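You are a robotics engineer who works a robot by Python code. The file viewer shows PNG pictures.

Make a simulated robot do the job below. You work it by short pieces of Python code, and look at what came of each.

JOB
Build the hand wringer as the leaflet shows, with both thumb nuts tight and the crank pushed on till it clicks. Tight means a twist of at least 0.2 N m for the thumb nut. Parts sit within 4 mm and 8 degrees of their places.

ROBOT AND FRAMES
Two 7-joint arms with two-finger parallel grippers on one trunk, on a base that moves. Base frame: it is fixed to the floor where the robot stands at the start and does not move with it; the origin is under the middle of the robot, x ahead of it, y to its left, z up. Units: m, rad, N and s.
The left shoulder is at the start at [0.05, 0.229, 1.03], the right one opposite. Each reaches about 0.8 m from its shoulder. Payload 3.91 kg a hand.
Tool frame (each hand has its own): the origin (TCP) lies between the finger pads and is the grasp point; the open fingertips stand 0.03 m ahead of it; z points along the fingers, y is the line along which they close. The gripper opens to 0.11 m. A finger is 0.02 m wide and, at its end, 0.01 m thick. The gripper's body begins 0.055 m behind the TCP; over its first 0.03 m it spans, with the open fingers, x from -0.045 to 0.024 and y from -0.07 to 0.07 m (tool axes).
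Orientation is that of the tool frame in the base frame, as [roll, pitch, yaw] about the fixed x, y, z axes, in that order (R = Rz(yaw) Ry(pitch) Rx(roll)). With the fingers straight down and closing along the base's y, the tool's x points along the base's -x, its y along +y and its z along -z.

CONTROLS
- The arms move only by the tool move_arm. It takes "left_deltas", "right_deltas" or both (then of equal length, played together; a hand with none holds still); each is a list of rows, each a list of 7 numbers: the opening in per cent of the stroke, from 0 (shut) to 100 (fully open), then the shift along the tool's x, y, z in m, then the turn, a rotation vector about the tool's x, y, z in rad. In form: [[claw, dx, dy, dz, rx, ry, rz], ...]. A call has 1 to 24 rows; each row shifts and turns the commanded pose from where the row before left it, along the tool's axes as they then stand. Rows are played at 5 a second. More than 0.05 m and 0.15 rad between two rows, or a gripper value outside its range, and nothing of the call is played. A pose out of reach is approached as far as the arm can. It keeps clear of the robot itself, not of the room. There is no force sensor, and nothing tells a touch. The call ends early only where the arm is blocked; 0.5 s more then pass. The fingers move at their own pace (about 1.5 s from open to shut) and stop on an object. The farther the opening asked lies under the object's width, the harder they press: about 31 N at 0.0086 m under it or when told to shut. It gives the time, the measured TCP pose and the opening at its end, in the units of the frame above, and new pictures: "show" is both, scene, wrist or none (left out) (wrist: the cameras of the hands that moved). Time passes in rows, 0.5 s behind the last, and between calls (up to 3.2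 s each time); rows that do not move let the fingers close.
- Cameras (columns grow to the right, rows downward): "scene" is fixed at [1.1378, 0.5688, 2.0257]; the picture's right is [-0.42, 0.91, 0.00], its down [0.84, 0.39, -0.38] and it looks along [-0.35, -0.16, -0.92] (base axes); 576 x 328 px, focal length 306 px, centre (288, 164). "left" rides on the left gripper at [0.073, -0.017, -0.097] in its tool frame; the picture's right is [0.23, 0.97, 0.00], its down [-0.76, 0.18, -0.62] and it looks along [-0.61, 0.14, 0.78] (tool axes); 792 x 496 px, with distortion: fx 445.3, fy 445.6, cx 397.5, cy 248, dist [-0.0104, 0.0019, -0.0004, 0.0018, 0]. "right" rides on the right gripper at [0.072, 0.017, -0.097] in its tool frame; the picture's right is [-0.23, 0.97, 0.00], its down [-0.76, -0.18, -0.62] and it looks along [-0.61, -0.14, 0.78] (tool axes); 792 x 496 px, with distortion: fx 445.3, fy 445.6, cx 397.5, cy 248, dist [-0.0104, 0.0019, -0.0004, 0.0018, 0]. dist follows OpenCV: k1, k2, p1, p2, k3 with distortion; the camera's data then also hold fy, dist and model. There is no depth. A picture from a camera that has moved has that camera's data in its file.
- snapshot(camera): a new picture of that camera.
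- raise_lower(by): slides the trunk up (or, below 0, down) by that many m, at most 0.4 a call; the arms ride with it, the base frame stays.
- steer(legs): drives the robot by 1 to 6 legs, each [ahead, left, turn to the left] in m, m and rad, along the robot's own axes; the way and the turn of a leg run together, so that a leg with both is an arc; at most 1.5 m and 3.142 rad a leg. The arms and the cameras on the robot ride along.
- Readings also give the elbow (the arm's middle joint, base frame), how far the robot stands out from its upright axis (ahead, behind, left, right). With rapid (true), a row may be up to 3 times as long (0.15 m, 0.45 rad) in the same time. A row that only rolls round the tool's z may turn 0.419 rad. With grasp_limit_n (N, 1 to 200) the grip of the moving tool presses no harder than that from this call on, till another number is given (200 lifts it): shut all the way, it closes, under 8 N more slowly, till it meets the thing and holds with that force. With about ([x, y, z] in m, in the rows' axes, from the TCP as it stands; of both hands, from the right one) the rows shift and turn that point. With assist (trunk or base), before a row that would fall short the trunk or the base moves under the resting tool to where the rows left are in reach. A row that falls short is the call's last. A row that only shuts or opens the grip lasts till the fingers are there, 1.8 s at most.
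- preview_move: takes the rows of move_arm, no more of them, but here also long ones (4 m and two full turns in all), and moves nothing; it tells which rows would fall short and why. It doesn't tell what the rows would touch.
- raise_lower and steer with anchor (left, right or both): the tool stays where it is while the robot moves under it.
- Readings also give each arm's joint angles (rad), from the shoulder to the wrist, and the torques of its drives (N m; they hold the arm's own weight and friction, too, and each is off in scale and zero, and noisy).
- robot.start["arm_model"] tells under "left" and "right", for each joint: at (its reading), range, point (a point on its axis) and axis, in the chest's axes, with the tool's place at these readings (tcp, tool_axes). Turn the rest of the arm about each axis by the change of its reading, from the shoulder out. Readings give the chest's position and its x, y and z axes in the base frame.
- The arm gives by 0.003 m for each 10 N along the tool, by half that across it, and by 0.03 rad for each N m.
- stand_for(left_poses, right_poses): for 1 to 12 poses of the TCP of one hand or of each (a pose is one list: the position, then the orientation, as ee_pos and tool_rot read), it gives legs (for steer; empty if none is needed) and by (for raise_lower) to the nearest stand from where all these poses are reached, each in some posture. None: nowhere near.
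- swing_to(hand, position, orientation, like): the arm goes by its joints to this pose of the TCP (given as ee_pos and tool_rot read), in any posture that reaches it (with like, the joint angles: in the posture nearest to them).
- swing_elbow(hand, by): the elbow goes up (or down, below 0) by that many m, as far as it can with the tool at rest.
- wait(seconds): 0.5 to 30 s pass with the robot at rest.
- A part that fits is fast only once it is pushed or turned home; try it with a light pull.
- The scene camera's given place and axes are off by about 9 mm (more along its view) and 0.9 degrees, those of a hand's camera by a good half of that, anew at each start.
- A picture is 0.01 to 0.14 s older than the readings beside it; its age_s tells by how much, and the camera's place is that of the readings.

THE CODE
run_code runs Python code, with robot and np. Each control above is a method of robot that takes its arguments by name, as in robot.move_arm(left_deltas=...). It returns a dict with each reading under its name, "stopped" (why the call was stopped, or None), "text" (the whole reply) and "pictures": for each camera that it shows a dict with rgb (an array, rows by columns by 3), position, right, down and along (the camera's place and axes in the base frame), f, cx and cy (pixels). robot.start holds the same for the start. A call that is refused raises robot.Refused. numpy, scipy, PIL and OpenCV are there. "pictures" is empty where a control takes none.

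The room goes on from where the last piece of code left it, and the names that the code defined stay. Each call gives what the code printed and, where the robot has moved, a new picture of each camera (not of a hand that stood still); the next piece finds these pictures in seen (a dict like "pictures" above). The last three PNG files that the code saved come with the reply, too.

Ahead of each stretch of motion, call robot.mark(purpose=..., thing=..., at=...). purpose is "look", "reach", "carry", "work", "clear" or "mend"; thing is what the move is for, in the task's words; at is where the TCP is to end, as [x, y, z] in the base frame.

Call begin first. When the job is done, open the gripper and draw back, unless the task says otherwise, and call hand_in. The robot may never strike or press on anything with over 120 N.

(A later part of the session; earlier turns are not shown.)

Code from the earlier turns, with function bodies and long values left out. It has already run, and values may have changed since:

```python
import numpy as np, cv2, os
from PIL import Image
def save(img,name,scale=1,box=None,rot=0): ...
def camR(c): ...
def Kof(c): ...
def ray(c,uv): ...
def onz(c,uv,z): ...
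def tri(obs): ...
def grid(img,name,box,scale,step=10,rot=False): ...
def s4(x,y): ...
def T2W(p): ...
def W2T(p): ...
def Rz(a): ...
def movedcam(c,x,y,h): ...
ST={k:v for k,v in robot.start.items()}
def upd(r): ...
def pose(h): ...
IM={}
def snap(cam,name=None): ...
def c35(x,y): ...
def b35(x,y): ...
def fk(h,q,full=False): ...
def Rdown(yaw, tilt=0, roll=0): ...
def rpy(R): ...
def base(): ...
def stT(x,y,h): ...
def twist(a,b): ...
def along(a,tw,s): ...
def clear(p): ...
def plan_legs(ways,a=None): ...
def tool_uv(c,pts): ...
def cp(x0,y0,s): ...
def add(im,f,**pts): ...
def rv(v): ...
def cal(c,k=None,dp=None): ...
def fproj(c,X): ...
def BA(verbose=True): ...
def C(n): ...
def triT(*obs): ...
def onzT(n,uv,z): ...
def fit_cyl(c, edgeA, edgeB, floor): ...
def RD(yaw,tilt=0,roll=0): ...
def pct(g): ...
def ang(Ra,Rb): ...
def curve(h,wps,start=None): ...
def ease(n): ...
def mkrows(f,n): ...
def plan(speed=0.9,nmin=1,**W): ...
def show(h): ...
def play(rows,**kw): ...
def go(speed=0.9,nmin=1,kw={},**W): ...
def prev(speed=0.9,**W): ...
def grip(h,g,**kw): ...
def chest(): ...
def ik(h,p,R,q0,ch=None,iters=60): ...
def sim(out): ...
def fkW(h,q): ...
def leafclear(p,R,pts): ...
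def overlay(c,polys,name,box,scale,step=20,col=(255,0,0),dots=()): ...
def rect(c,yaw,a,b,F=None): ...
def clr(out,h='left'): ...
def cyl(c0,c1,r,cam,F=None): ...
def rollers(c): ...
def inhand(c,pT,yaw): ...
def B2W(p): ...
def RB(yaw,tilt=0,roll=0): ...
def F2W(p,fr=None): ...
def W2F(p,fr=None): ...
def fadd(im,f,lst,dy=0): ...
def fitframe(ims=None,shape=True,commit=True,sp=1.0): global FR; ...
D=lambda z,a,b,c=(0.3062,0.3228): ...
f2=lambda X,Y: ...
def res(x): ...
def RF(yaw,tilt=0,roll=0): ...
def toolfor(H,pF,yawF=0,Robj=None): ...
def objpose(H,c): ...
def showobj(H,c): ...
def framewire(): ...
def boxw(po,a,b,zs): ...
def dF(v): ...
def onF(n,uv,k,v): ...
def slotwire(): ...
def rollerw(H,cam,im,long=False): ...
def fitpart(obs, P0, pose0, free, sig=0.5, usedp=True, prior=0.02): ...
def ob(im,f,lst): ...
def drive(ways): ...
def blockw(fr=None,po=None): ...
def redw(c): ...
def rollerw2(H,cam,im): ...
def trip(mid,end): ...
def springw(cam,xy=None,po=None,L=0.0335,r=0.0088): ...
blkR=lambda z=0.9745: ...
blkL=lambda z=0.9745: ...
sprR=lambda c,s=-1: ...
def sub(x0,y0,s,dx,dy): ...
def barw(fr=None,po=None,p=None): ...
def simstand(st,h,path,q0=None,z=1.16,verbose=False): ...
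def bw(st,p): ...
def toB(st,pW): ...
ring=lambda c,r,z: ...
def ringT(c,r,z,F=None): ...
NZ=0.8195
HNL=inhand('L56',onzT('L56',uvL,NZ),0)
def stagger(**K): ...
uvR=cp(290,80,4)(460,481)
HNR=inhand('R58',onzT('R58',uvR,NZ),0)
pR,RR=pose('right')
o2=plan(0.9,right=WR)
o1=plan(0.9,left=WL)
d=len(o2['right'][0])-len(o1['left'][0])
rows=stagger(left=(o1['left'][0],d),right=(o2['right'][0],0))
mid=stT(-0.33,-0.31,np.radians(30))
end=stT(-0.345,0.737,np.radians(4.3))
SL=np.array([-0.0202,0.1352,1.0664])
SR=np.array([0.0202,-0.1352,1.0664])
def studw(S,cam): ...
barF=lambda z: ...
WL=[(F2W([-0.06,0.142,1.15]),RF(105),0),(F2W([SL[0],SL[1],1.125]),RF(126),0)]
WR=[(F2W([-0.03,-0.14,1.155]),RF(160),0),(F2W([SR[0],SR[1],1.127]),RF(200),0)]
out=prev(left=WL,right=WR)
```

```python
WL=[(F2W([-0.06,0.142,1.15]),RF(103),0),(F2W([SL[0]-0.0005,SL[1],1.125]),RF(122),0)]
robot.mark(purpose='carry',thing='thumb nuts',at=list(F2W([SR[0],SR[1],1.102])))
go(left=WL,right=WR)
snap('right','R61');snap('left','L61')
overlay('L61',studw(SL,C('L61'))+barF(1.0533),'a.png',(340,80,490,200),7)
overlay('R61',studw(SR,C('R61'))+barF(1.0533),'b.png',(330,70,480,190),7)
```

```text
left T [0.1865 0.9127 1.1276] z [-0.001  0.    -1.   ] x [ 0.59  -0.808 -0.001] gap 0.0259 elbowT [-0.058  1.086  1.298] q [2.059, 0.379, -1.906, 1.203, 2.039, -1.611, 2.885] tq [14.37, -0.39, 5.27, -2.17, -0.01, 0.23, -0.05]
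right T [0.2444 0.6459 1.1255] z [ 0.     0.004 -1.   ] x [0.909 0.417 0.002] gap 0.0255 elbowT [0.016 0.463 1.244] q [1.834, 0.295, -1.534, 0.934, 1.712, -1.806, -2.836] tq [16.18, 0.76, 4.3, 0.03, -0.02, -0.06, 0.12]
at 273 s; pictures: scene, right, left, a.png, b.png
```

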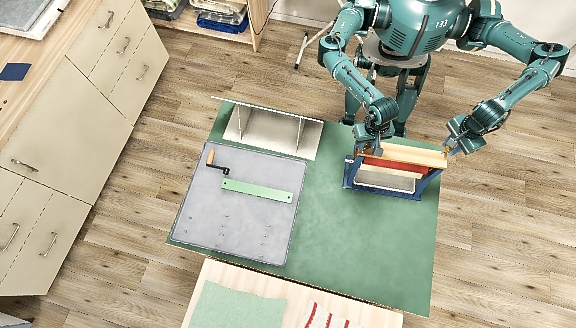

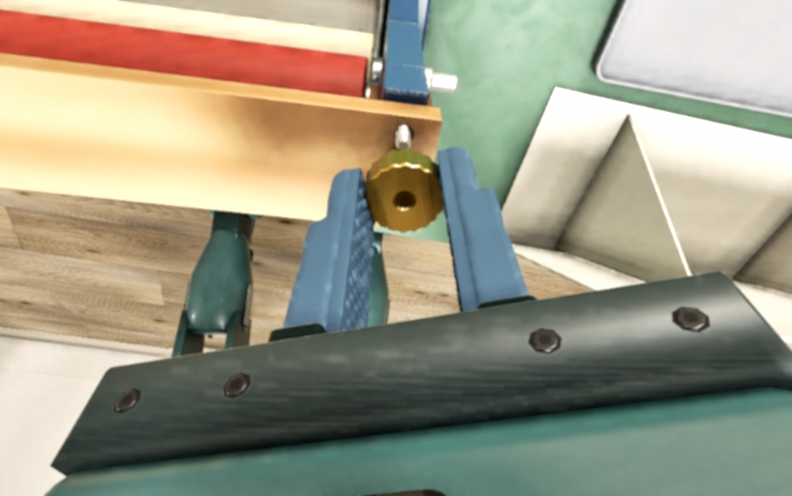

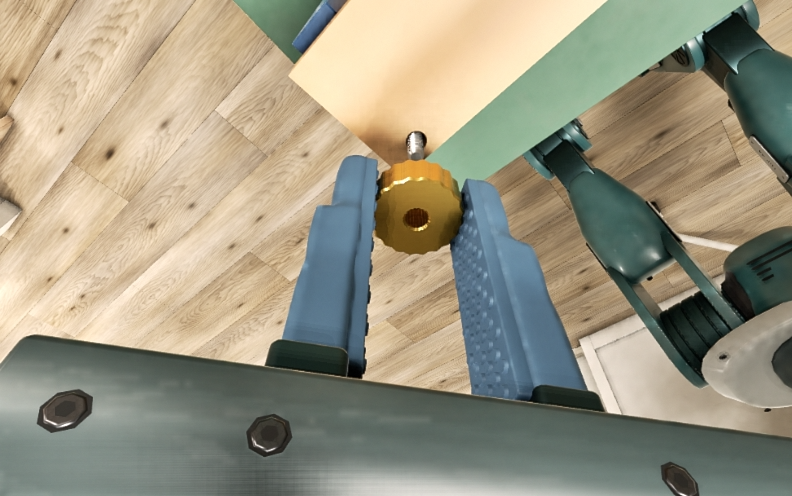

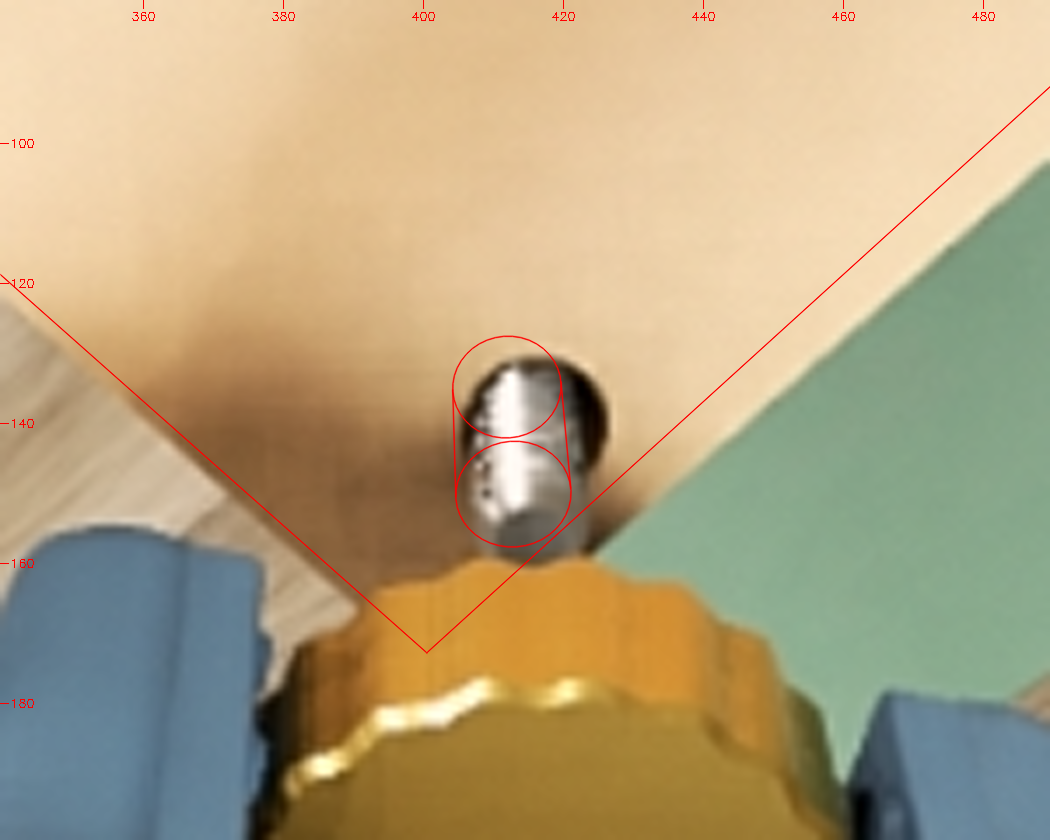

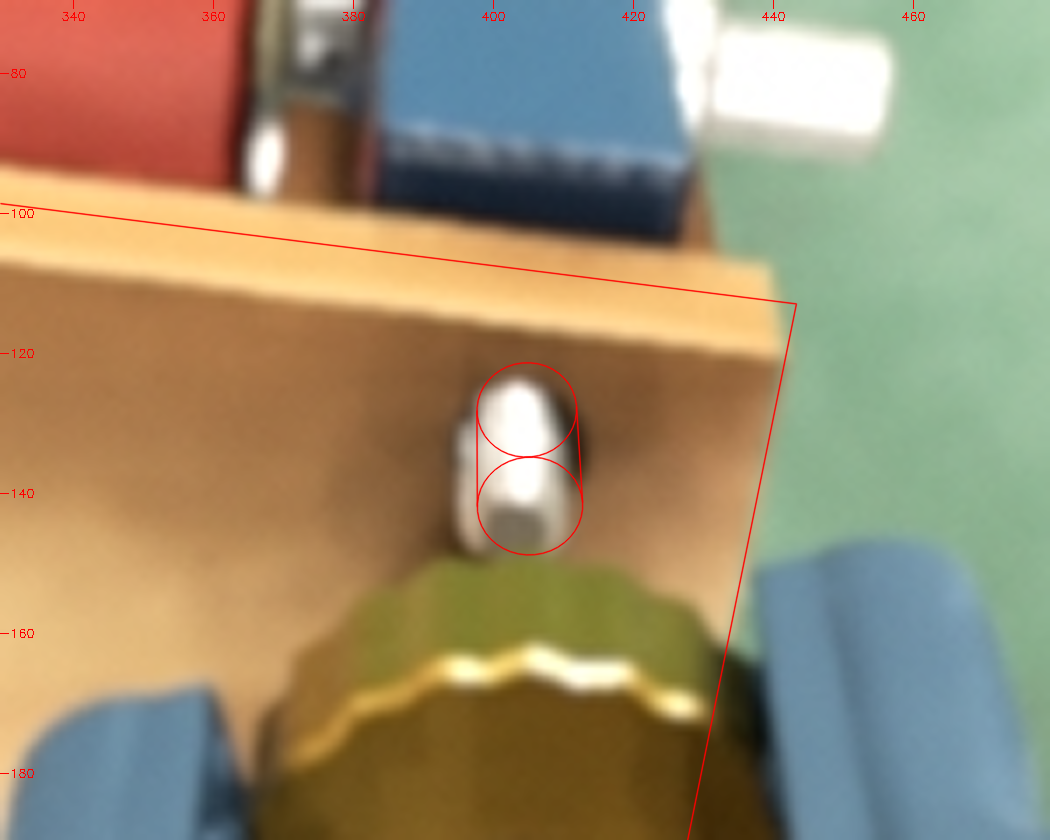

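```python
uL=cp(340,80,7)(533,537);uR=cp(330,70,7)(516,527)
def toolray(n,uv):
    c=C(n);o,d=ray(c,uv);return (o-c['tp'])@c['tR'],d@c['tR']
for n,u,H,zs in(('L61',uL,HNL,(1.125,1.1263,1.1276)),('R61',uR,HNR,(1.1255,1.1263,1.127))):
    o,d=toolray(n,u)
    for z in zs:
        t=(z-1.0664-o[2])/d[2];print(n,z,(o+t*d).round(4),'minus nut',(o+t*d-H[0])[:2].round(4))
print(W2F(T2W(triT(('L61',uL),('L60',cp(70,30,6)(438,443)))[0])),triT(('L61',uL),('L60',cp(70,30,6)(438,443)))[1])
print(W2F(T2W(triT(('R61',uR),('R60',cp(80,0,6)(185,748)))[0])),triT(('R61',uR),('R60',cp(80,0,6)(185,748)))[1])
for h in('left','right'):
    print(h,W2F(pose(h)[0]).round(4),W2F(fkW(h,np.array(ST[h+'_joint angles']))[0]).round(4))
print(chest()[0], [k for k in ST])
```

```text
L61 1.125 [-0.0008  0.0016  0.0586] minus nut [-0.0013  0.0016]
L61 1.1263 [-0.0014  0.0018  0.0599] minus nut [-0.0019  0.0018]
L61 1.1276 [-0.002   0.0021  0.0612] minus nut [-0.0025  0.002 ]
R61 1.1255 [0.0007 0.0003 0.0591] minus nut [0.0002 0.0002]
R61 1.1263 [0.0003 0.0002 0.0599] minus nut [-0.0002  0.0001]
R61 1.127 [-0.      0.0002  0.0606] minus nut [-0.0005  0.0001]
[-0.0224  0.1356  1.0673] [0.0002 0.0002]
[ 0.0198 -0.1348  1.0681] [0.0004 0.0004]
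left [-0.0198  0.1355  1.1276] [-0.02    0.1349  1.1257]
right [ 0.018  -0.1348  1.1255] [ 0.0198 -0.1358  1.1258]
[0.0342 0.6013 1.1626] ['stopped', 'text', 'clock', 'left_ee_pos', 'left_tool_rot', 'left_finger_gap', 'left_joint angles', 'left_joint torques', 'left_elbow', 'right_ee_pos', 'right_tool_rot', 'right_finger_gap', 'right_joint angles', 'right_joint torques', 'right_elbow', 'trunk travel left (down, up)', 'robot x, y, heading', 'stands out', 'chest position', 'chest axes', 'pictures', 'arm_model', 'taken', "left joints allow a turn about the tool's z of", "right joints allow a turn about the tool's z of", 'cut short']
at 273 s; pictures: none, as the robot has not moved
```

```python
def tq(h): return np.array(ST[h+'_joint torques'])
t0={h:tq(h) for h in('left','right')}
L=[[0,-0.0016,0.0018,0.009,0,0,0],[0,0,0,0.009,0,0,0],[0,0,0,0.005,0,0,0],[0,0,0,0.003,0,0,0],[0,0,0,0.002,0,0,0],[0,0,0,0.001,0,0,0]]
Rr=[[0,0.0003,0.0002,0.008,0,0,0],[0,0,0,0.008,0,0,0],[0,0,0,0.0045,0,0,0],[0,0,0,0.003,0,0,0],[0,0,0,0.002,0,0,0],[0,0,0,0.001,0,0,0]]
play({'left':L,'right':Rr})
snap('right','R62');snap('left','L62')
for h in('left','right'):
    print(h,W2F(pose(h)[0]).round(4),W2F(fkW(h,np.array(ST[h+'_joint angles']))[0]).round(4),(tq(h)-t0[h]).round(2),ST[h+" joints allow a turn about the tool's z of"])
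overlay('L62',barF(1.0533),'a.png',(320,80,520,260),5)
overlay('R62',barF(1.0533),'b.png',(310,70,510,250),5)
```

```text
left T [0.1844 0.9129 1.0983] z [-0.001  0.    -1.   ] x [ 0.588 -0.809 -0.001] gap 0.0259 elbowT [-0.056  1.092  1.29 ] q [2.03, 0.4, -1.936, 1.264, 2.021, -1.545, 2.908] tq [14.18, 0.04, 5.37, -2.33, 0.07, 0.14, 0.02]
right T [0.2455 0.6449 1.0996] z [ 0.     0.004 -1.   ] x [0.911 0.412 0.002] gap 0.0255 elbowT [0.016 0.457 1.231] q [1.787, 0.318, -1.538, 0.983, 1.691, -1.766, -2.813] tq [15.83, 0.23, 4.64, 0.5, -0.14, 0.05, 0.08]
left [-0.022   0.1359  1.0983] [-0.0219  0.1363  1.0982] [-0.19  0.43  0.1  -0.16  0.08 -0.09  0.07] [5.934, -0.349]
right [ 0.019  -0.1359  1.0996] [ 0.0202 -0.136   1.1006] [-0.35 -0.53  0.34  0.47 -0.12  0.11 -0.04] [5.934, -0.175]
code24:7: RuntimeWarning: invalid value encountered in cast
  for pl in polys: cv2.polylines(im,[np.round(f(np.array(pl))*16).astype(np.int32)],False,col,1,cv2.LINE_AA,4)
at 275 s; pictures: scene, right, left, a.png, b.png
```

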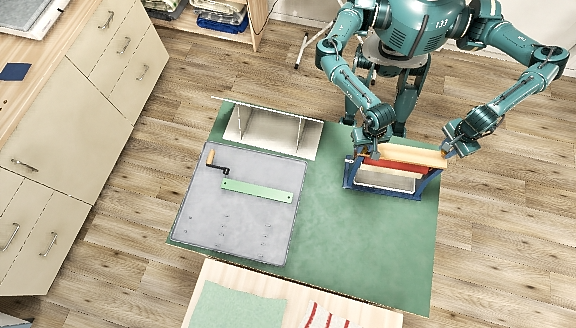

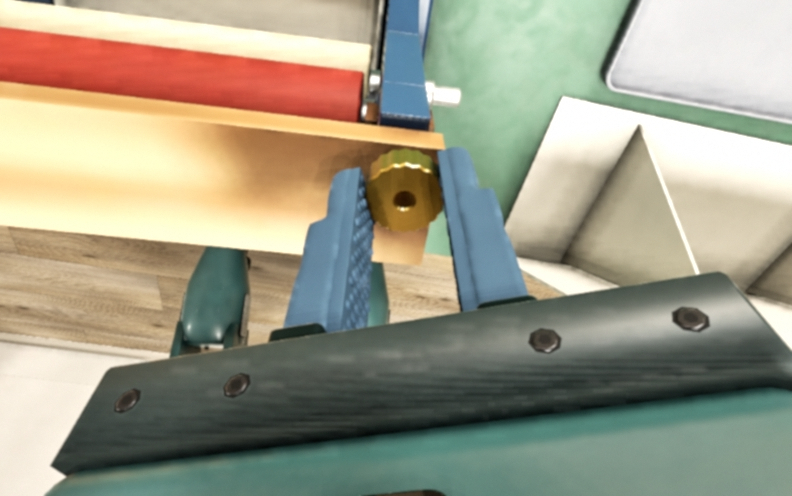

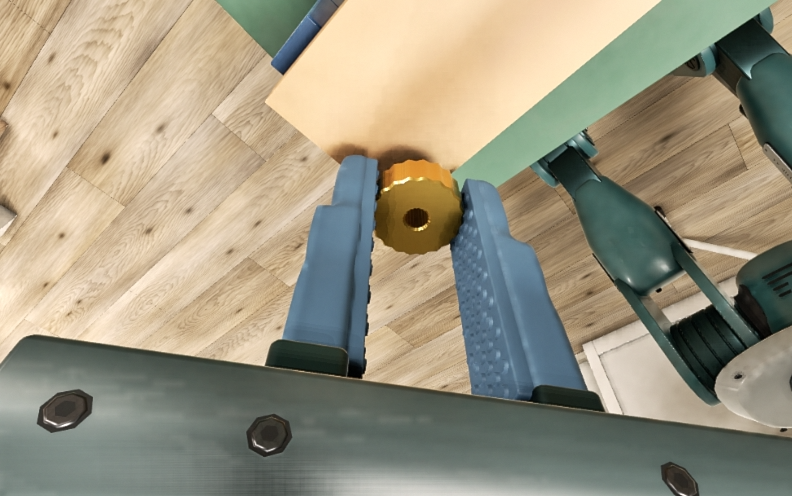

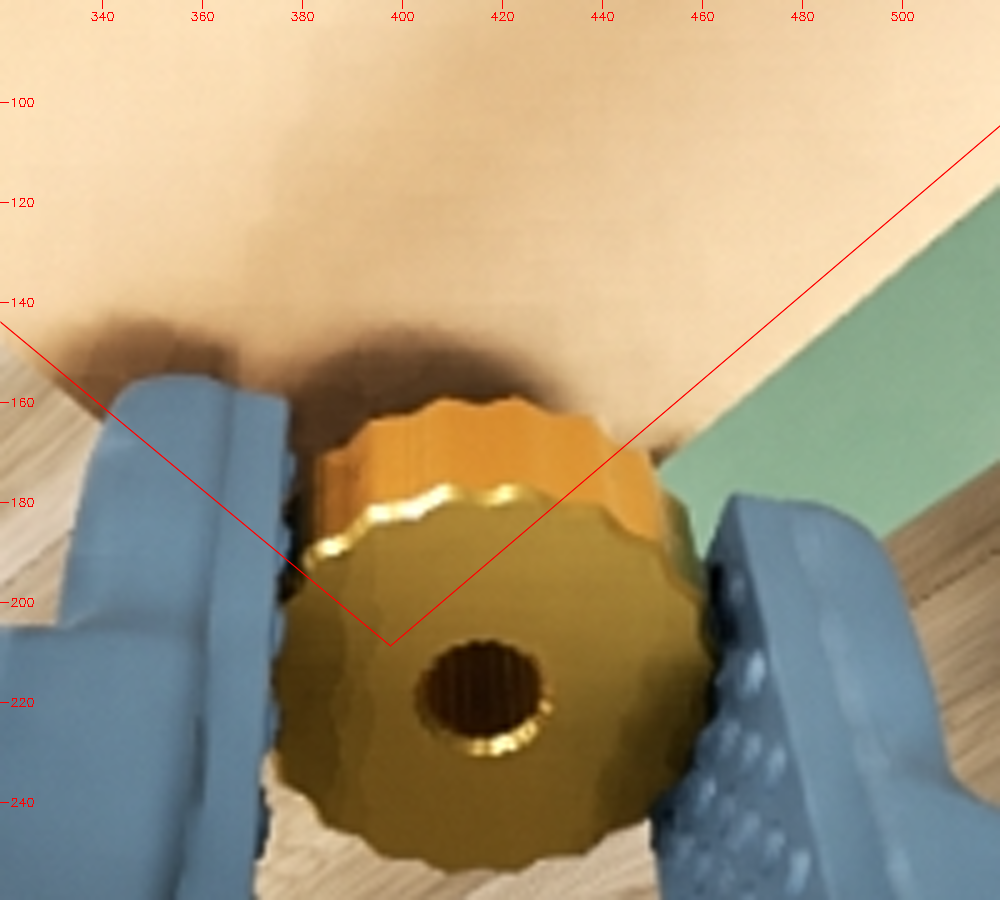

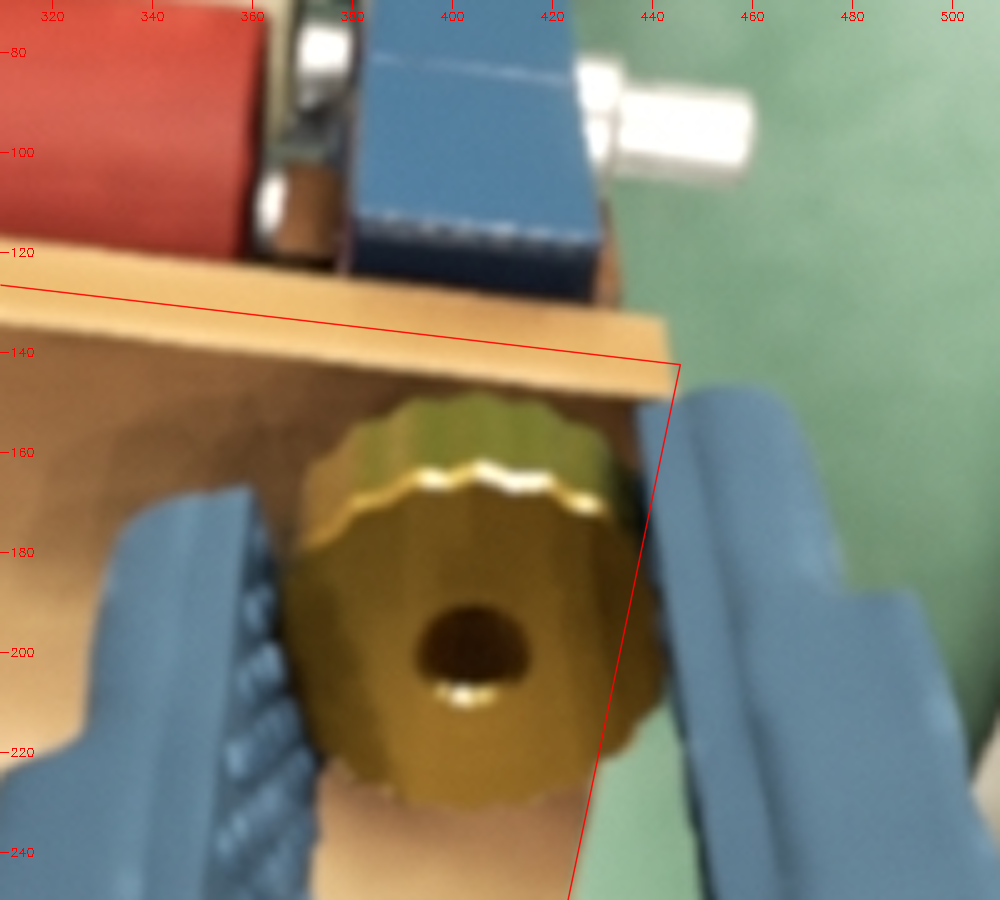

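```python
def st2(tag=None):
    for h in('left','right'):
        print(h,W2F(pose(h)[0]).round(4),W2F(fkW(h,np.array(ST[h+'_joint angles']))[0]).round(4),'dtq',(tq(h)-t0[h]).round(2),'j7 %.3f'%ST[h+'_joint angles'][6],ST[h+" joints allow a turn about the tool's z of"])
    if tag: snap('right','R'+tag);snap('left','L'+tag)
robot.mark(purpose='work',thing='thumb nuts',at=list(F2W([SR[0],SR[1],1.089])))
d=[[0,0,0,0.0015,0,0,0]]*2
play({'left':d,'right':d});st2('63')
```

```text
left T [0.184  0.9126 1.0937] z [-0.001  0.    -1.   ] x [ 0.588 -0.809 -0.001] gap 0.0259 elbowT [-0.055  1.094  1.289] q [2.025, 0.403, -1.936, 1.271, 2.018, -1.538, 2.911] tq [14.15, -0.42, 5.42, -2.12, -0.02, 0.2, 0.04]
right T [0.2465 0.6445 1.0971] z [ 0.     0.004 -1.   ] x [0.911 0.412 0.002] gap 0.0255 elbowT [0.016 0.46  1.225] q [1.782, 0.319, -1.538, 0.99, 1.688, -1.761, -2.81] tq [16.69, 0.48, 4.7, -0.2, 0.04, -0.05, 0.01]
left [-0.0224  0.1356  1.0937] [-0.0221  0.1359  1.0948] dtq [-0.22 -0.03  0.15  0.05 -0.01 -0.03  0.09] j7 2.911 [5.934, -0.349]
right [ 0.02   -0.1364  1.0971] [ 0.0201 -0.1349  1.0976] dtq [ 0.51 -0.28  0.4  -0.23  0.06  0.01 -0.11] j7 -2.810 [5.934, -0.175]
at 276 s; pictures: scene, right, left
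```

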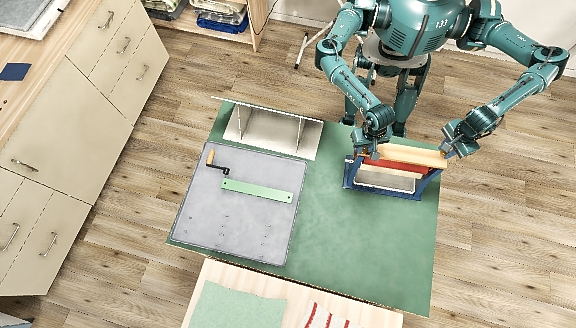

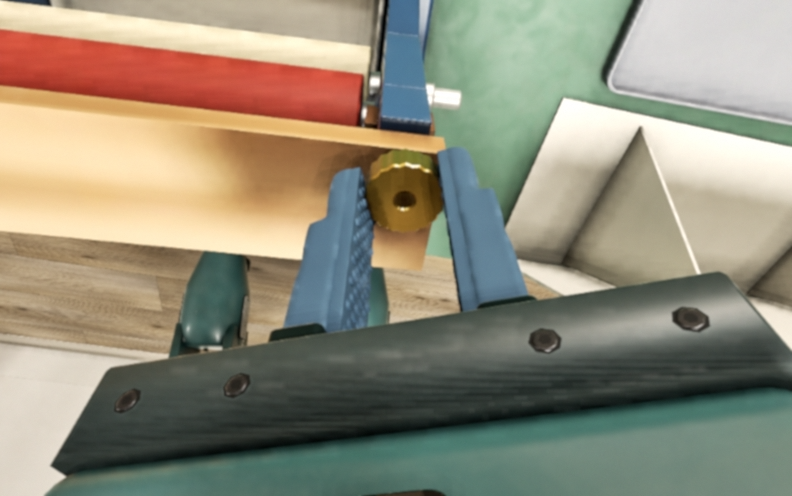

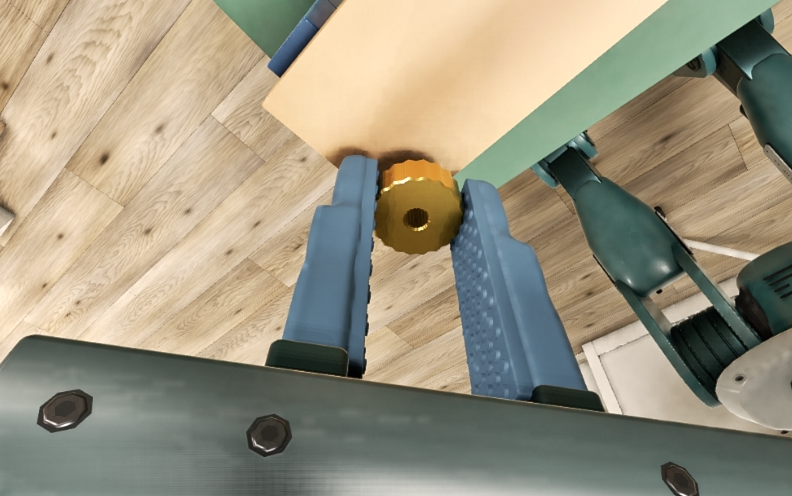

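```python
d=[[0,0,0,0.002,0,0,0]]*2
play({'left':d,'right':d});st2('64')
```

```text
left T [0.1853 0.9129 1.0923] z [ 0.001  0.002 -1.   ] x [ 0.588 -0.809 -0.001] gap 0.0259 elbowT [-0.053  1.094  1.286] q [2.023, 0.403, -1.937, 1.272, 2.012, -1.534, 2.913] tq [11.13, -0.33, 4.59, -1.18, 0.28, 0.33, 0.02]
right T [0.2461 0.6448 1.0953] z [-0.001  0.004 -1.   ] x [0.911 0.412 0.001] gap 0.0255 elbowT [0.016 0.455 1.224] q [1.777, 0.319, -1.539, 0.988, 1.688, -1.758, -2.81] tq [15.96, 1.23, 4.48, 0.23, -0.14, -0.04, 0.09]
left [-0.0211  0.1358  1.0923] [-0.0215  0.1364  1.0938] dtq [-3.24  0.06 -0.68  0.99  0.29  0.1   0.07] j7 2.913 [5.934, -0.349]
right [ 0.0196 -0.136   1.0953] [ 0.0201 -0.135   1.0952] dtq [-0.22  0.47  0.18  0.2  -0.12  0.02 -0.03] j7 -2.810 [5.934, -0.175]
at 276 s; pictures: scene
```

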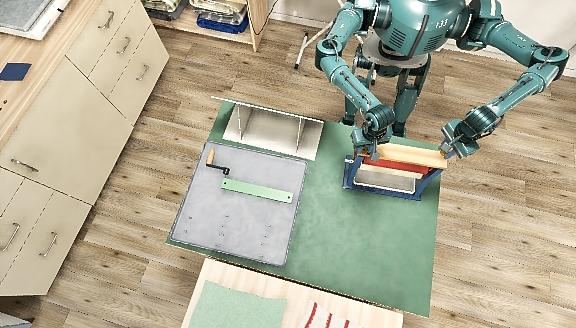

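```python
def strip(names,box,scale,name):
    ims=[grid(IM[n]['rgb'],None,box,scale,20) for n in names];Image.fromarray(np.hstack(ims)).save(name)
strip(['L62','L63','L64'],(340,120,490,270),3,'a.png')
strip(['R62','R63','R64'],(330,110,480,260),3,'b.png')
```

```text
at 276 s; pictures: a.png, b.png
```

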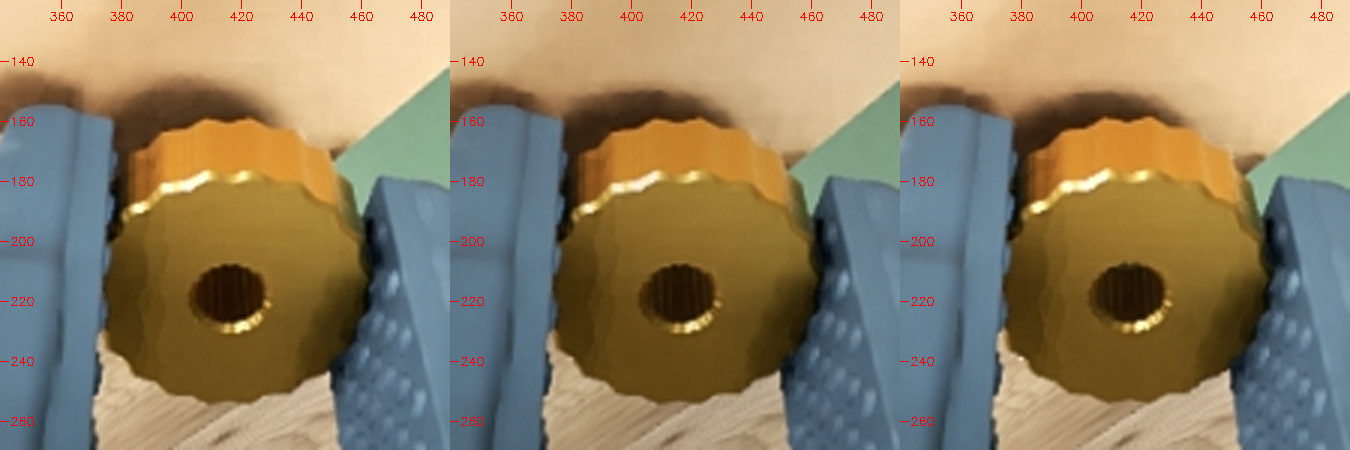

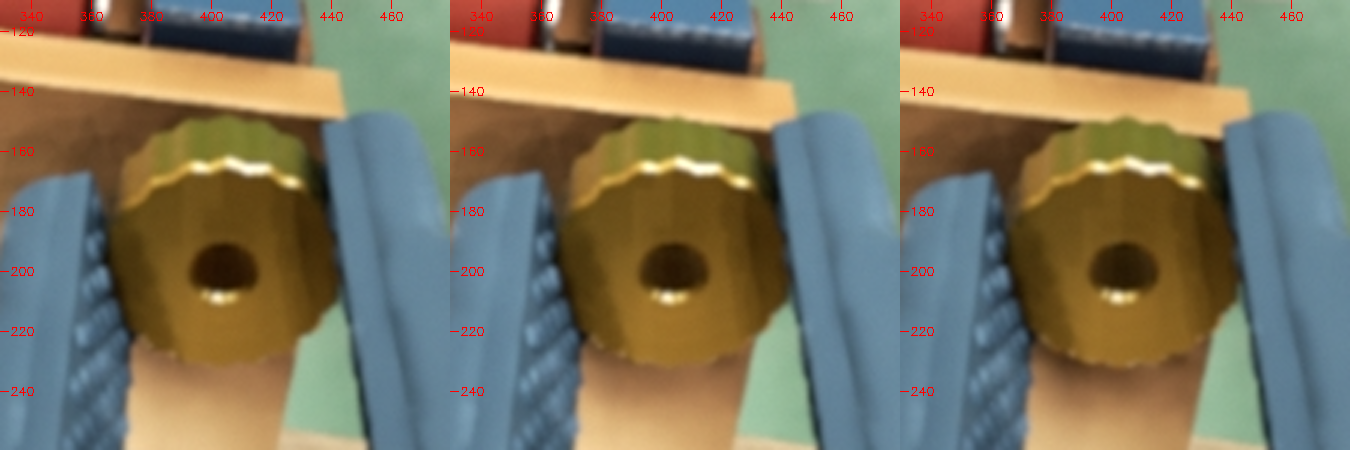

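```python
def strokerows(g,ang_,feed,n=None,first=0.0):
    n=n or int(np.ceil(abs(ang_)/0.41))+1
    w=np.ones(n);w[0]=w[-1]=0.5;w/=w.sum()
    R_=[[float(g),0,0,float(feed*x),0,0,float(ang_*x)] for x in w];R_[0][3]+=first
    return R_
try:
    play({'left':strokerows(0,5.7,0.0015),'right':strokerows(0,5.7,0.0015,first=0.0015)},grasp_limit_n=16)
    st2('65')
    strip(['L64','L65'],(320,100,520,280),3,'a.png')
    strip(['R64','R65'],(310,90,510,270),3,'b.png')
except robot.Refused as e: print('refused',e)
```

```text
left T [0.1838 0.9121 1.0914] z [ 0.003 -0.005 -1.   ] x [ 0.938 -0.346  0.004] gap 0.0259 elbowT [-0.039  1.108  1.225] q [1.782, 0.442, -1.529, 1.272, 1.719, -1.747, -2.719] tq [12.16, 0.24, 4.6, -0.17, 0.07, -0.35, -0.08]
right T [0.2466 0.6446 1.0932] z [ 0.009  0.002 -1.   ] x [0.534 0.846 0.007] gap 0.0254 elbowT [0.009 0.462 1.261] q [1.929, 0.305, -1.857, 1.0, 1.944, -1.607, 2.861] tq [13.38, 0.15, 2.98, -1.57, 0.05, -0.31, 0.11]
left [-0.0226  0.1351  1.0914] [-0.0224  0.1353  1.0909] dtq [-2.21  0.63 -0.67  2.    0.08 -0.58 -0.03] j7 -2.719 [0.175, -5.76]
right [ 0.0202 -0.1362  1.0932] [ 0.0197 -0.1362  1.0933] dtq [-2.8  -0.61 -1.32 -1.6   0.07 -0.25 -0.01] j7 2.861 [0.175, -5.76]
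at 280 s; pictures: scene, right, left, a.png, b.png
```

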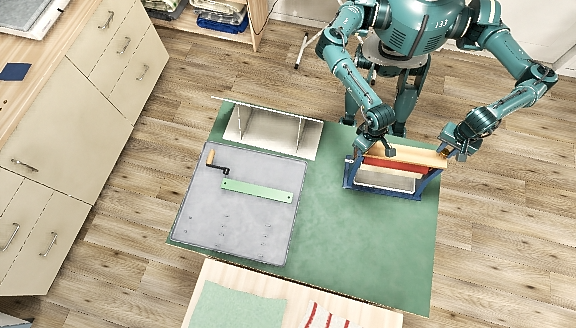

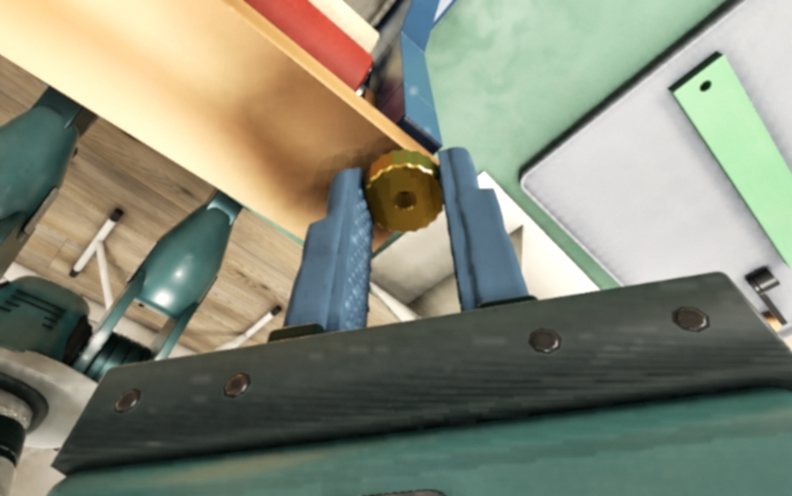

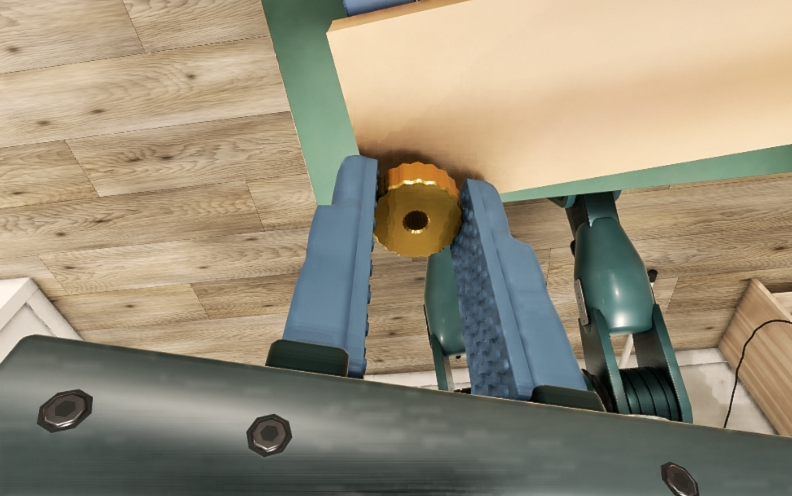

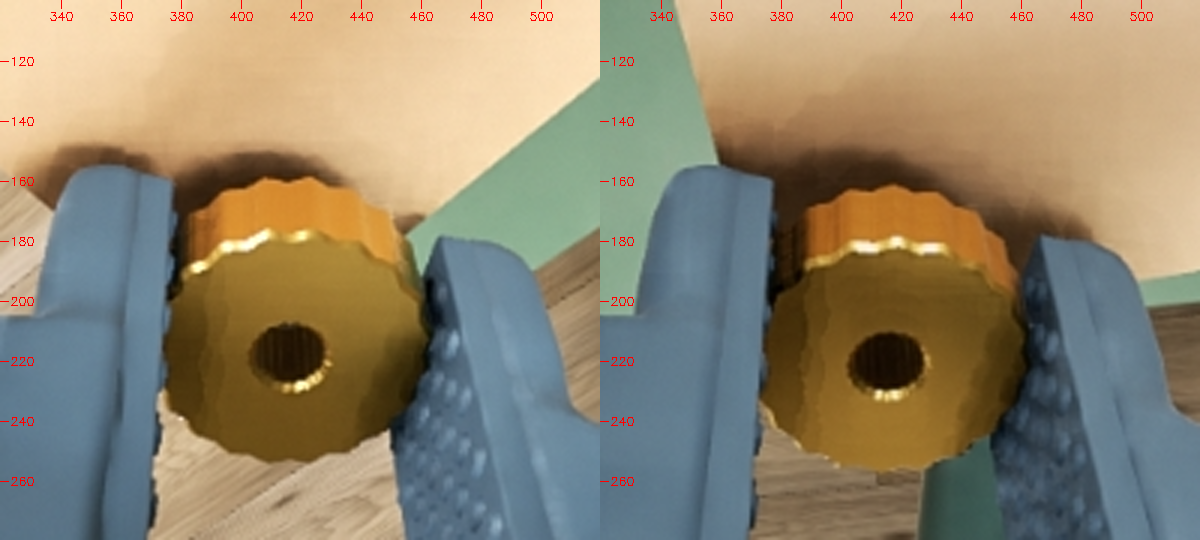

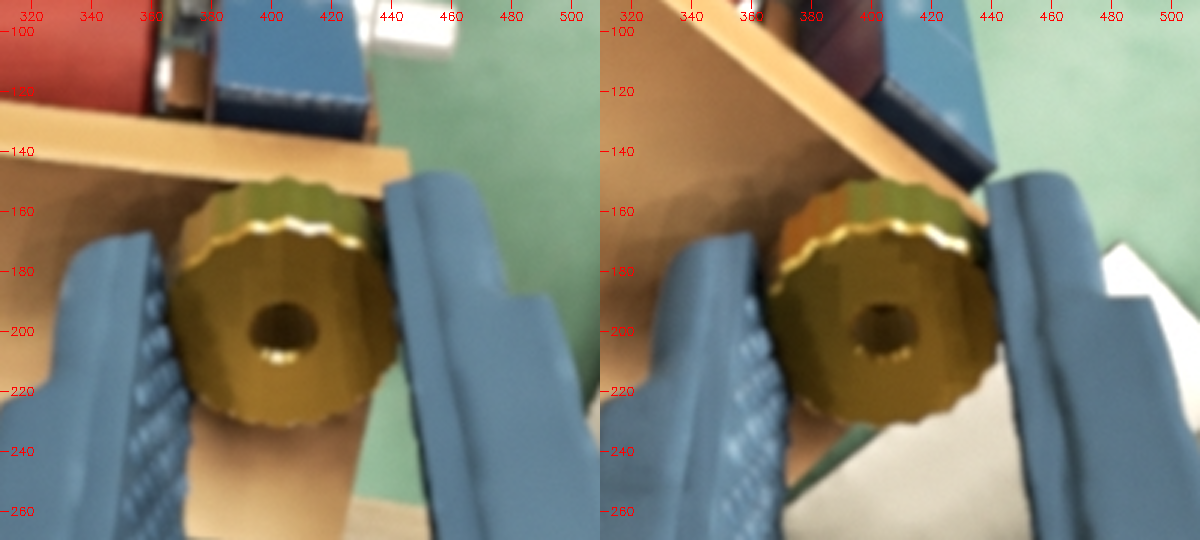

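```python
GO=pct(0.036)
def regrip(hs,a=5.7):
    rows=[[GO,0,0,0,0,0,0]]+strokerows(GO,-a,0)+[[0.0,0,0,0,0,0,0]]
    return play({h:rows for h in hs})
regrip(('left','right'));st2('66')
play({h:strokerows(0,5.7,0.0012) for h in('left','right')});st2('67')
strip(['L65','L66','L67'],(340,120,490,270),3,'a.png')
strip(['R65','R66','R67'],(330,110,480,260),3,'b.png')
```

```text
left T [0.1829 0.9132 1.089 ] z [-0.001  0.002 -1.   ] x [ 0.593 -0.805 -0.002] gap 0.0258 elbowT [-0.056  1.097  1.282] q [2.012, 0.407, -1.929, 1.276, 2.005, -1.534, 2.922] tq [13.98, -0.24, 5.05, -2.28, -0.03, 0.03, 0.0]
right T [0.2472 0.6448 1.0895] z [ 0.001 -0.001 -1.   ] x [0.91  0.414 0.   ] gap 0.0258 elbowT [0.02  0.458 1.222] q [1.773, 0.319, -1.546, 0.991, 1.686, -1.749, -2.812] tq [15.9, 2.31, 4.53, -0.23, -0.31, -0.15, -0.04]
left [-0.0235  0.1363  1.089 ] [-0.0224  0.1356  1.0892] dtq [-0.39  0.15 -0.22 -0.11 -0.02 -0.2   0.05] j7 2.922 [5.934, -0.349]
right [ 0.0207 -0.1362  1.0895] [ 0.0205 -0.1356  1.0901] dtq [-0.28  1.55  0.23 -0.26 -0.29 -0.09 -0.16] j7 -2.812 [5.934, -0.175]
left T [0.1847 0.9118 1.0874] z [ 0.002 -0.003 -1.   ] x [ 0.937 -0.35   0.003] gap 0.0259 elbowT [-0.04   1.105  1.222] q [1.77, 0.443, -1.525, 1.281, 1.71, -1.744, -2.717] tq [14.47, 0.53, 5.86, -1.2, -0.65, 0.34, -0.06]
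right T [0.246  0.6455 1.089 ] z [ 0.001  0.004 -1.   ] x [0.54  0.841 0.004] gap 0.0255 elbowT [0.013 0.458 1.26 ] q [1.908, 0.307, -1.84, 0.998, 1.929, -1.609, 2.868] tq [16.04, 1.45, 3.36, -2.12, -0.29, -0.5, 0.06]
left [-0.0218  0.1347  1.0874] [-0.0234  0.1357  1.0872] dtq [ 0.1   0.92  0.59  0.97 -0.64  0.11 -0.01] j7 -2.717 [0.175, -5.76]
right [ 0.0195 -0.1354  1.089 ] [ 0.0199 -0.1345  1.0879] dtq [-0.14  0.69 -0.94 -2.15 -0.27 -0.44 -0.06] j7 2.868 [0.175, -5.76]
at 288 s; pictures: scene, right, left, a.png, b.png
```

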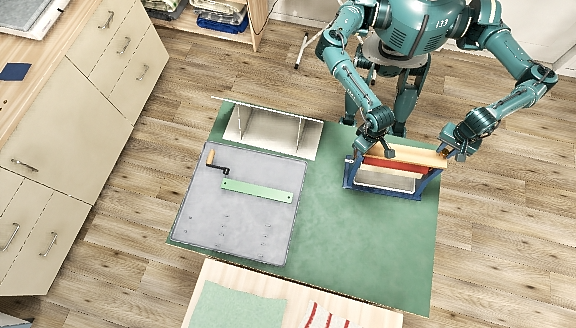

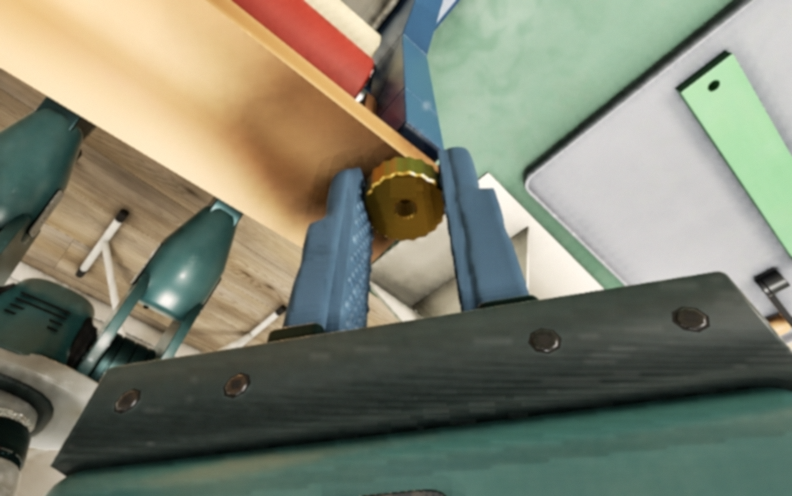

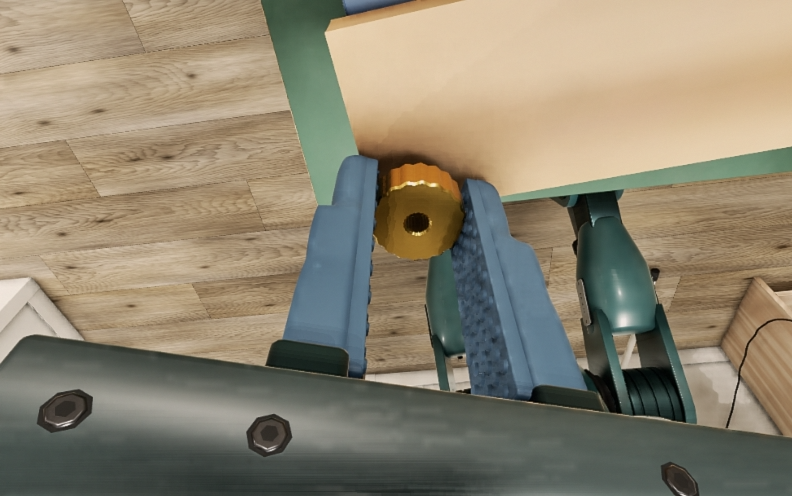

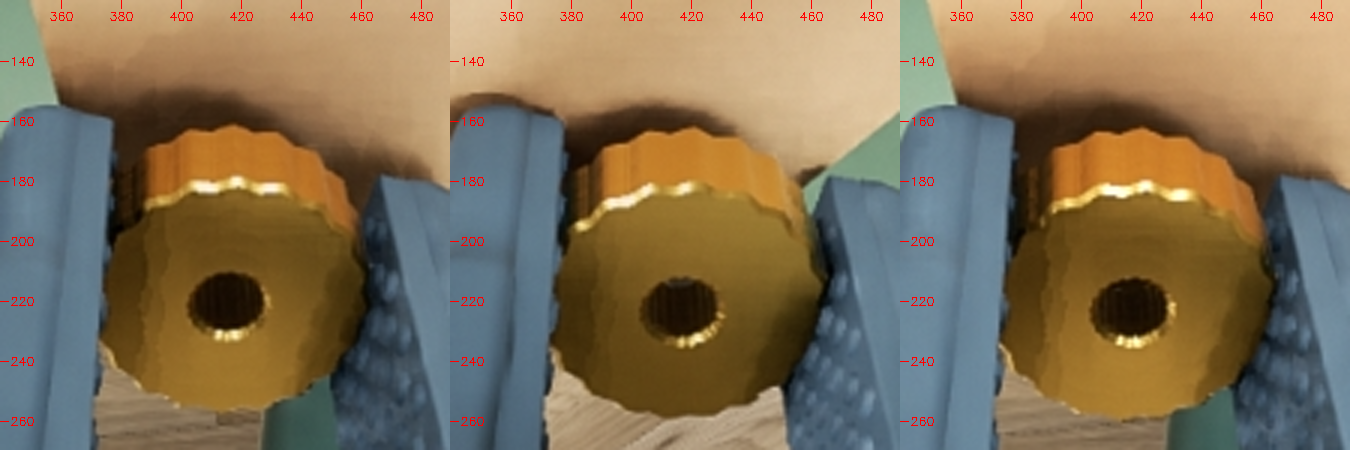

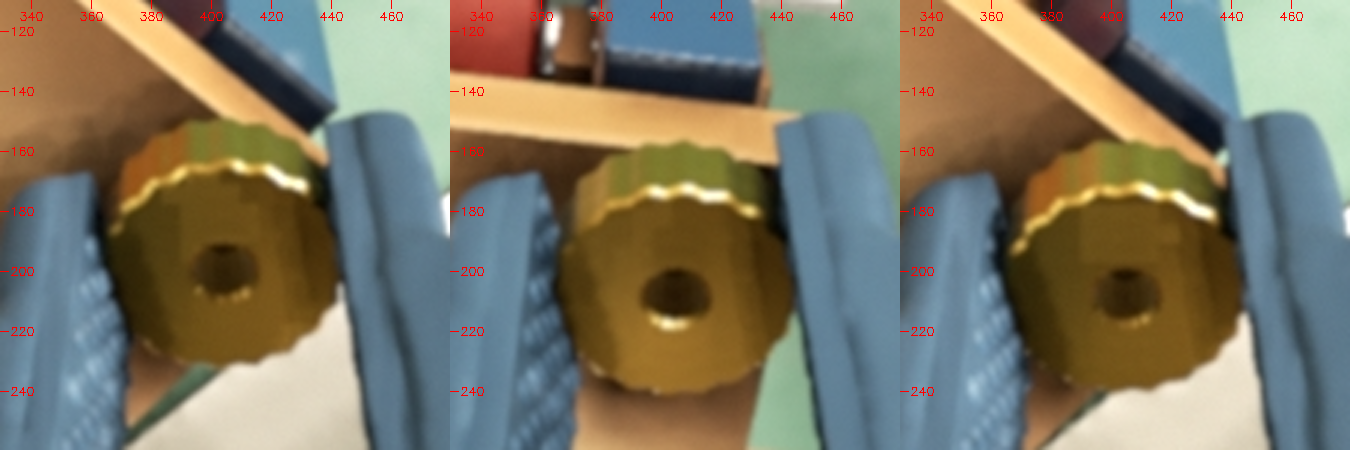

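```python
regrip(('left','right'));st2('68')
play({'left':strokerows(0,5.7,0.0007),'right':strokerows(0,5.7,0.001)});st2('69')
strip(['L67','L68','L69'],(340,120,490,270),3,'a.png')
strip(['R67','R68','R69'],(330,110,480,260),3,'b.png')
```

```text
left T [0.1851 0.9121 1.0877] z [ 0.  0. -1.] x [ 0.591 -0.806  0.   ] gap 0.0259 elbowT [-0.054  1.1    1.277] q [2.005, 0.41, -1.915, 1.276, 1.995, -1.541, 2.925] tq [13.78, -0.34, 5.34, -2.22, 0.18, 0.11, -0.04]
right T [0.2458 0.6452 1.0887] z [-0.003  0.002 -1.   ] x [ 0.913  0.409 -0.002] gap 0.026 elbowT [0.019 0.458 1.224] q [1.775, 0.319, -1.548, 0.991, 1.689, -1.751, -2.806] tq [16.1, 0.23, 4.44, -0.43, -0.13, -0.09, 0.05]
left [-0.0213  0.135   1.0877] [-0.0226  0.1354  1.0875] dtq [-0.59  0.05  0.07 -0.05  0.19 -0.12  0.01] j7 2.925 [5.934, -0.349]
right [ 0.0194 -0.1356  1.0887] [ 0.0197 -0.1358  1.0884] dtq [-0.08 -0.53  0.14 -0.46 -0.11 -0.03 -0.07] j7 -2.806 [5.76, -0.175]
left T [0.1842 0.9117 1.0869] z [-0.001 -0.005 -1.   ] x [ 0.937 -0.35   0.001] gap 0.0259 elbowT [-0.04   1.104  1.224] q [1.785, 0.442, -1.541, 1.276, 1.726, -1.74, -2.723] tq [13.99, -0.21, 5.84, -0.53, -0.04, 0.02, -0.07]
right T [0.2467 0.6457 1.0869] z [ 0.003  0.002 -1.   ] x [0.537 0.844 0.003] gap 0.0258 elbowT [0.011 0.459 1.256] q [1.909, 0.307, -1.834, 1.0, 1.925, -1.614, 2.866] tq [14.37, 0.09, 3.66, -1.71, 0.0, -0.18, 0.07]
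left [-0.0223  0.1347  1.0869] [-0.023   0.1347  1.0872] dtq [-0.38  0.18  0.57  1.64 -0.03 -0.21 -0.02] j7 -2.723 [0.175, -5.76]
right [ 0.0203 -0.1352  1.0869] [ 0.0197 -0.1353  1.0868] dtq [-1.81 -0.67 -0.64 -1.74  0.02 -0.12 -0.05] j7 2.866 [0.175, -5.76]
at 296 s; pictures: scene, a.png, b.png
```

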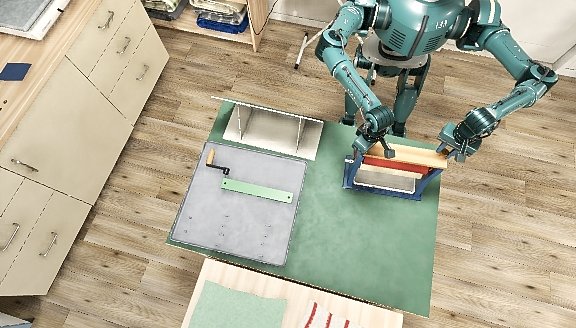

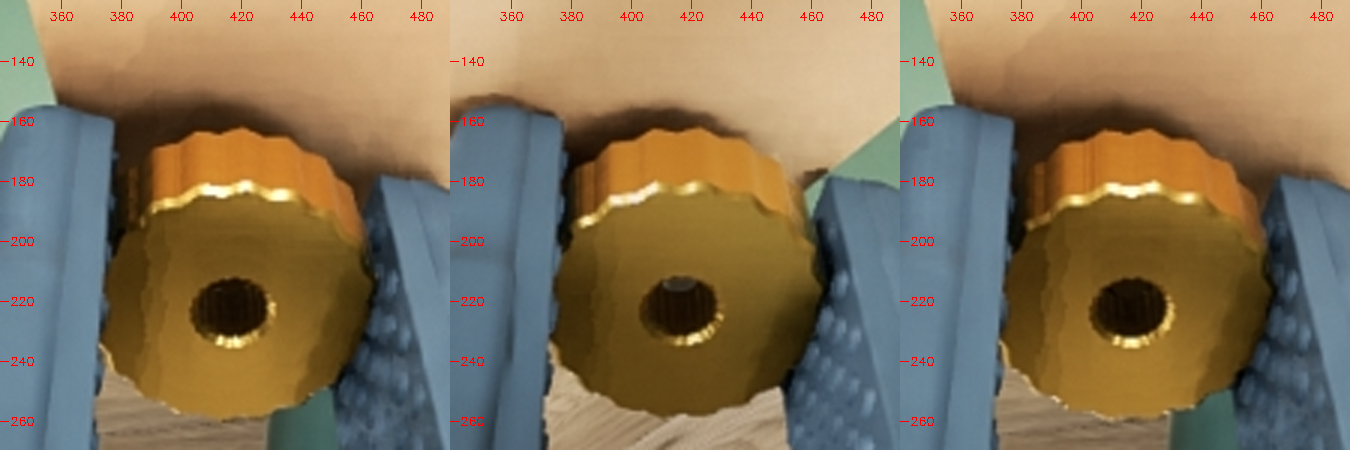

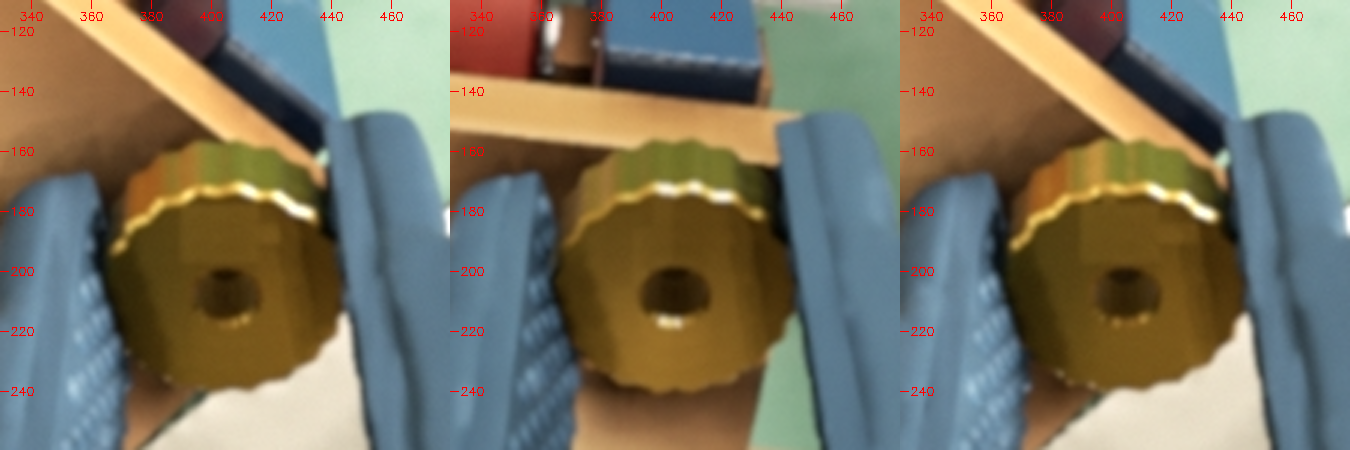

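```python
regrip(('left','right'));st2('70')
play({'left':strokerows(0,5.7,0.0004),'right':strokerows(0,5.7,0.0004)});st2('71')
strip(['L69','L70','L71'],(340,120,490,270),3,'a.png')
strip(['R69','R70','R71'],(330,110,480,260),3,'b.png')
```

```text
left T [0.1844 0.9121 1.0868] z [ 0.004 -0.002 -1.   ] x [ 0.595 -0.804  0.004] gap 0.0259 elbowT [-0.051  1.099  1.282] q [2.002, 0.412, -1.916, 1.283, 1.991, -1.532, 2.93] tq [13.87, 0.01, 4.89, -2.16, 0.05, -0.01, 0.0]
right T [0.247  0.6458 1.0865] z [ 0.001  0.005 -1.   ] x [0.911 0.413 0.003] gap 0.026 elbowT [0.019 0.456 1.222] q [1.766, 0.325, -1.545, 1.002, 1.682, -1.742, -2.806] tq [16.31, 1.52, 4.24, -0.29, -0.42, -0.25, 0.0]
left [-0.022   0.1351  1.0868] [-0.0221  0.1346  1.0874] dtq [-0.5   0.4  -0.38  0.01  0.06 -0.24  0.05] j7 2.930 [5.934, -0.349]
right [ 0.0206 -0.1351  1.0865] [ 0.0205 -0.1362  1.0867] dtq [ 0.13  0.76 -0.06 -0.32 -0.4  -0.19 -0.12] j7 -2.806 [5.76, -0.175]
left T [0.1836 0.9129 1.0865] z [-0.001 -0.001 -1.   ] x [ 0.937 -0.349 -0.   ] gap 0.0258 elbowT [-0.038  1.104  1.225] q [1.78, 0.442, -1.538, 1.278, 1.719, -1.742, -2.717] tq [15.05, 0.33, 5.98, -1.44, -0.35, -0.08, -0.08]
right T [0.2461 0.6453 1.0862] z [ 0.003  0.004 -1.   ] x [0.538 0.843 0.005] gap 0.026 elbowT [0.01  0.459 1.257] q [1.906, 0.312, -1.831, 1.007, 1.922, -1.611, 2.871] tq [16.59, 2.05, 3.7, -2.29, -0.25, -0.92, 0.06]
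left [-0.0227  0.136   1.0865] [-0.0227  0.1354  1.0859] dtq [ 0.68  0.72  0.71  0.73 -0.34 -0.31 -0.03] j7 -2.717 [0.175, -5.76]
right [ 0.0197 -0.1355  1.0862] [ 0.0195 -0.1353  1.0858] dtq [ 0.41  1.29 -0.6  -2.32 -0.23 -0.86 -0.06] j7 2.871 [0.175, -5.76]
at 304 s; pictures: scene, a.png, b.png
```

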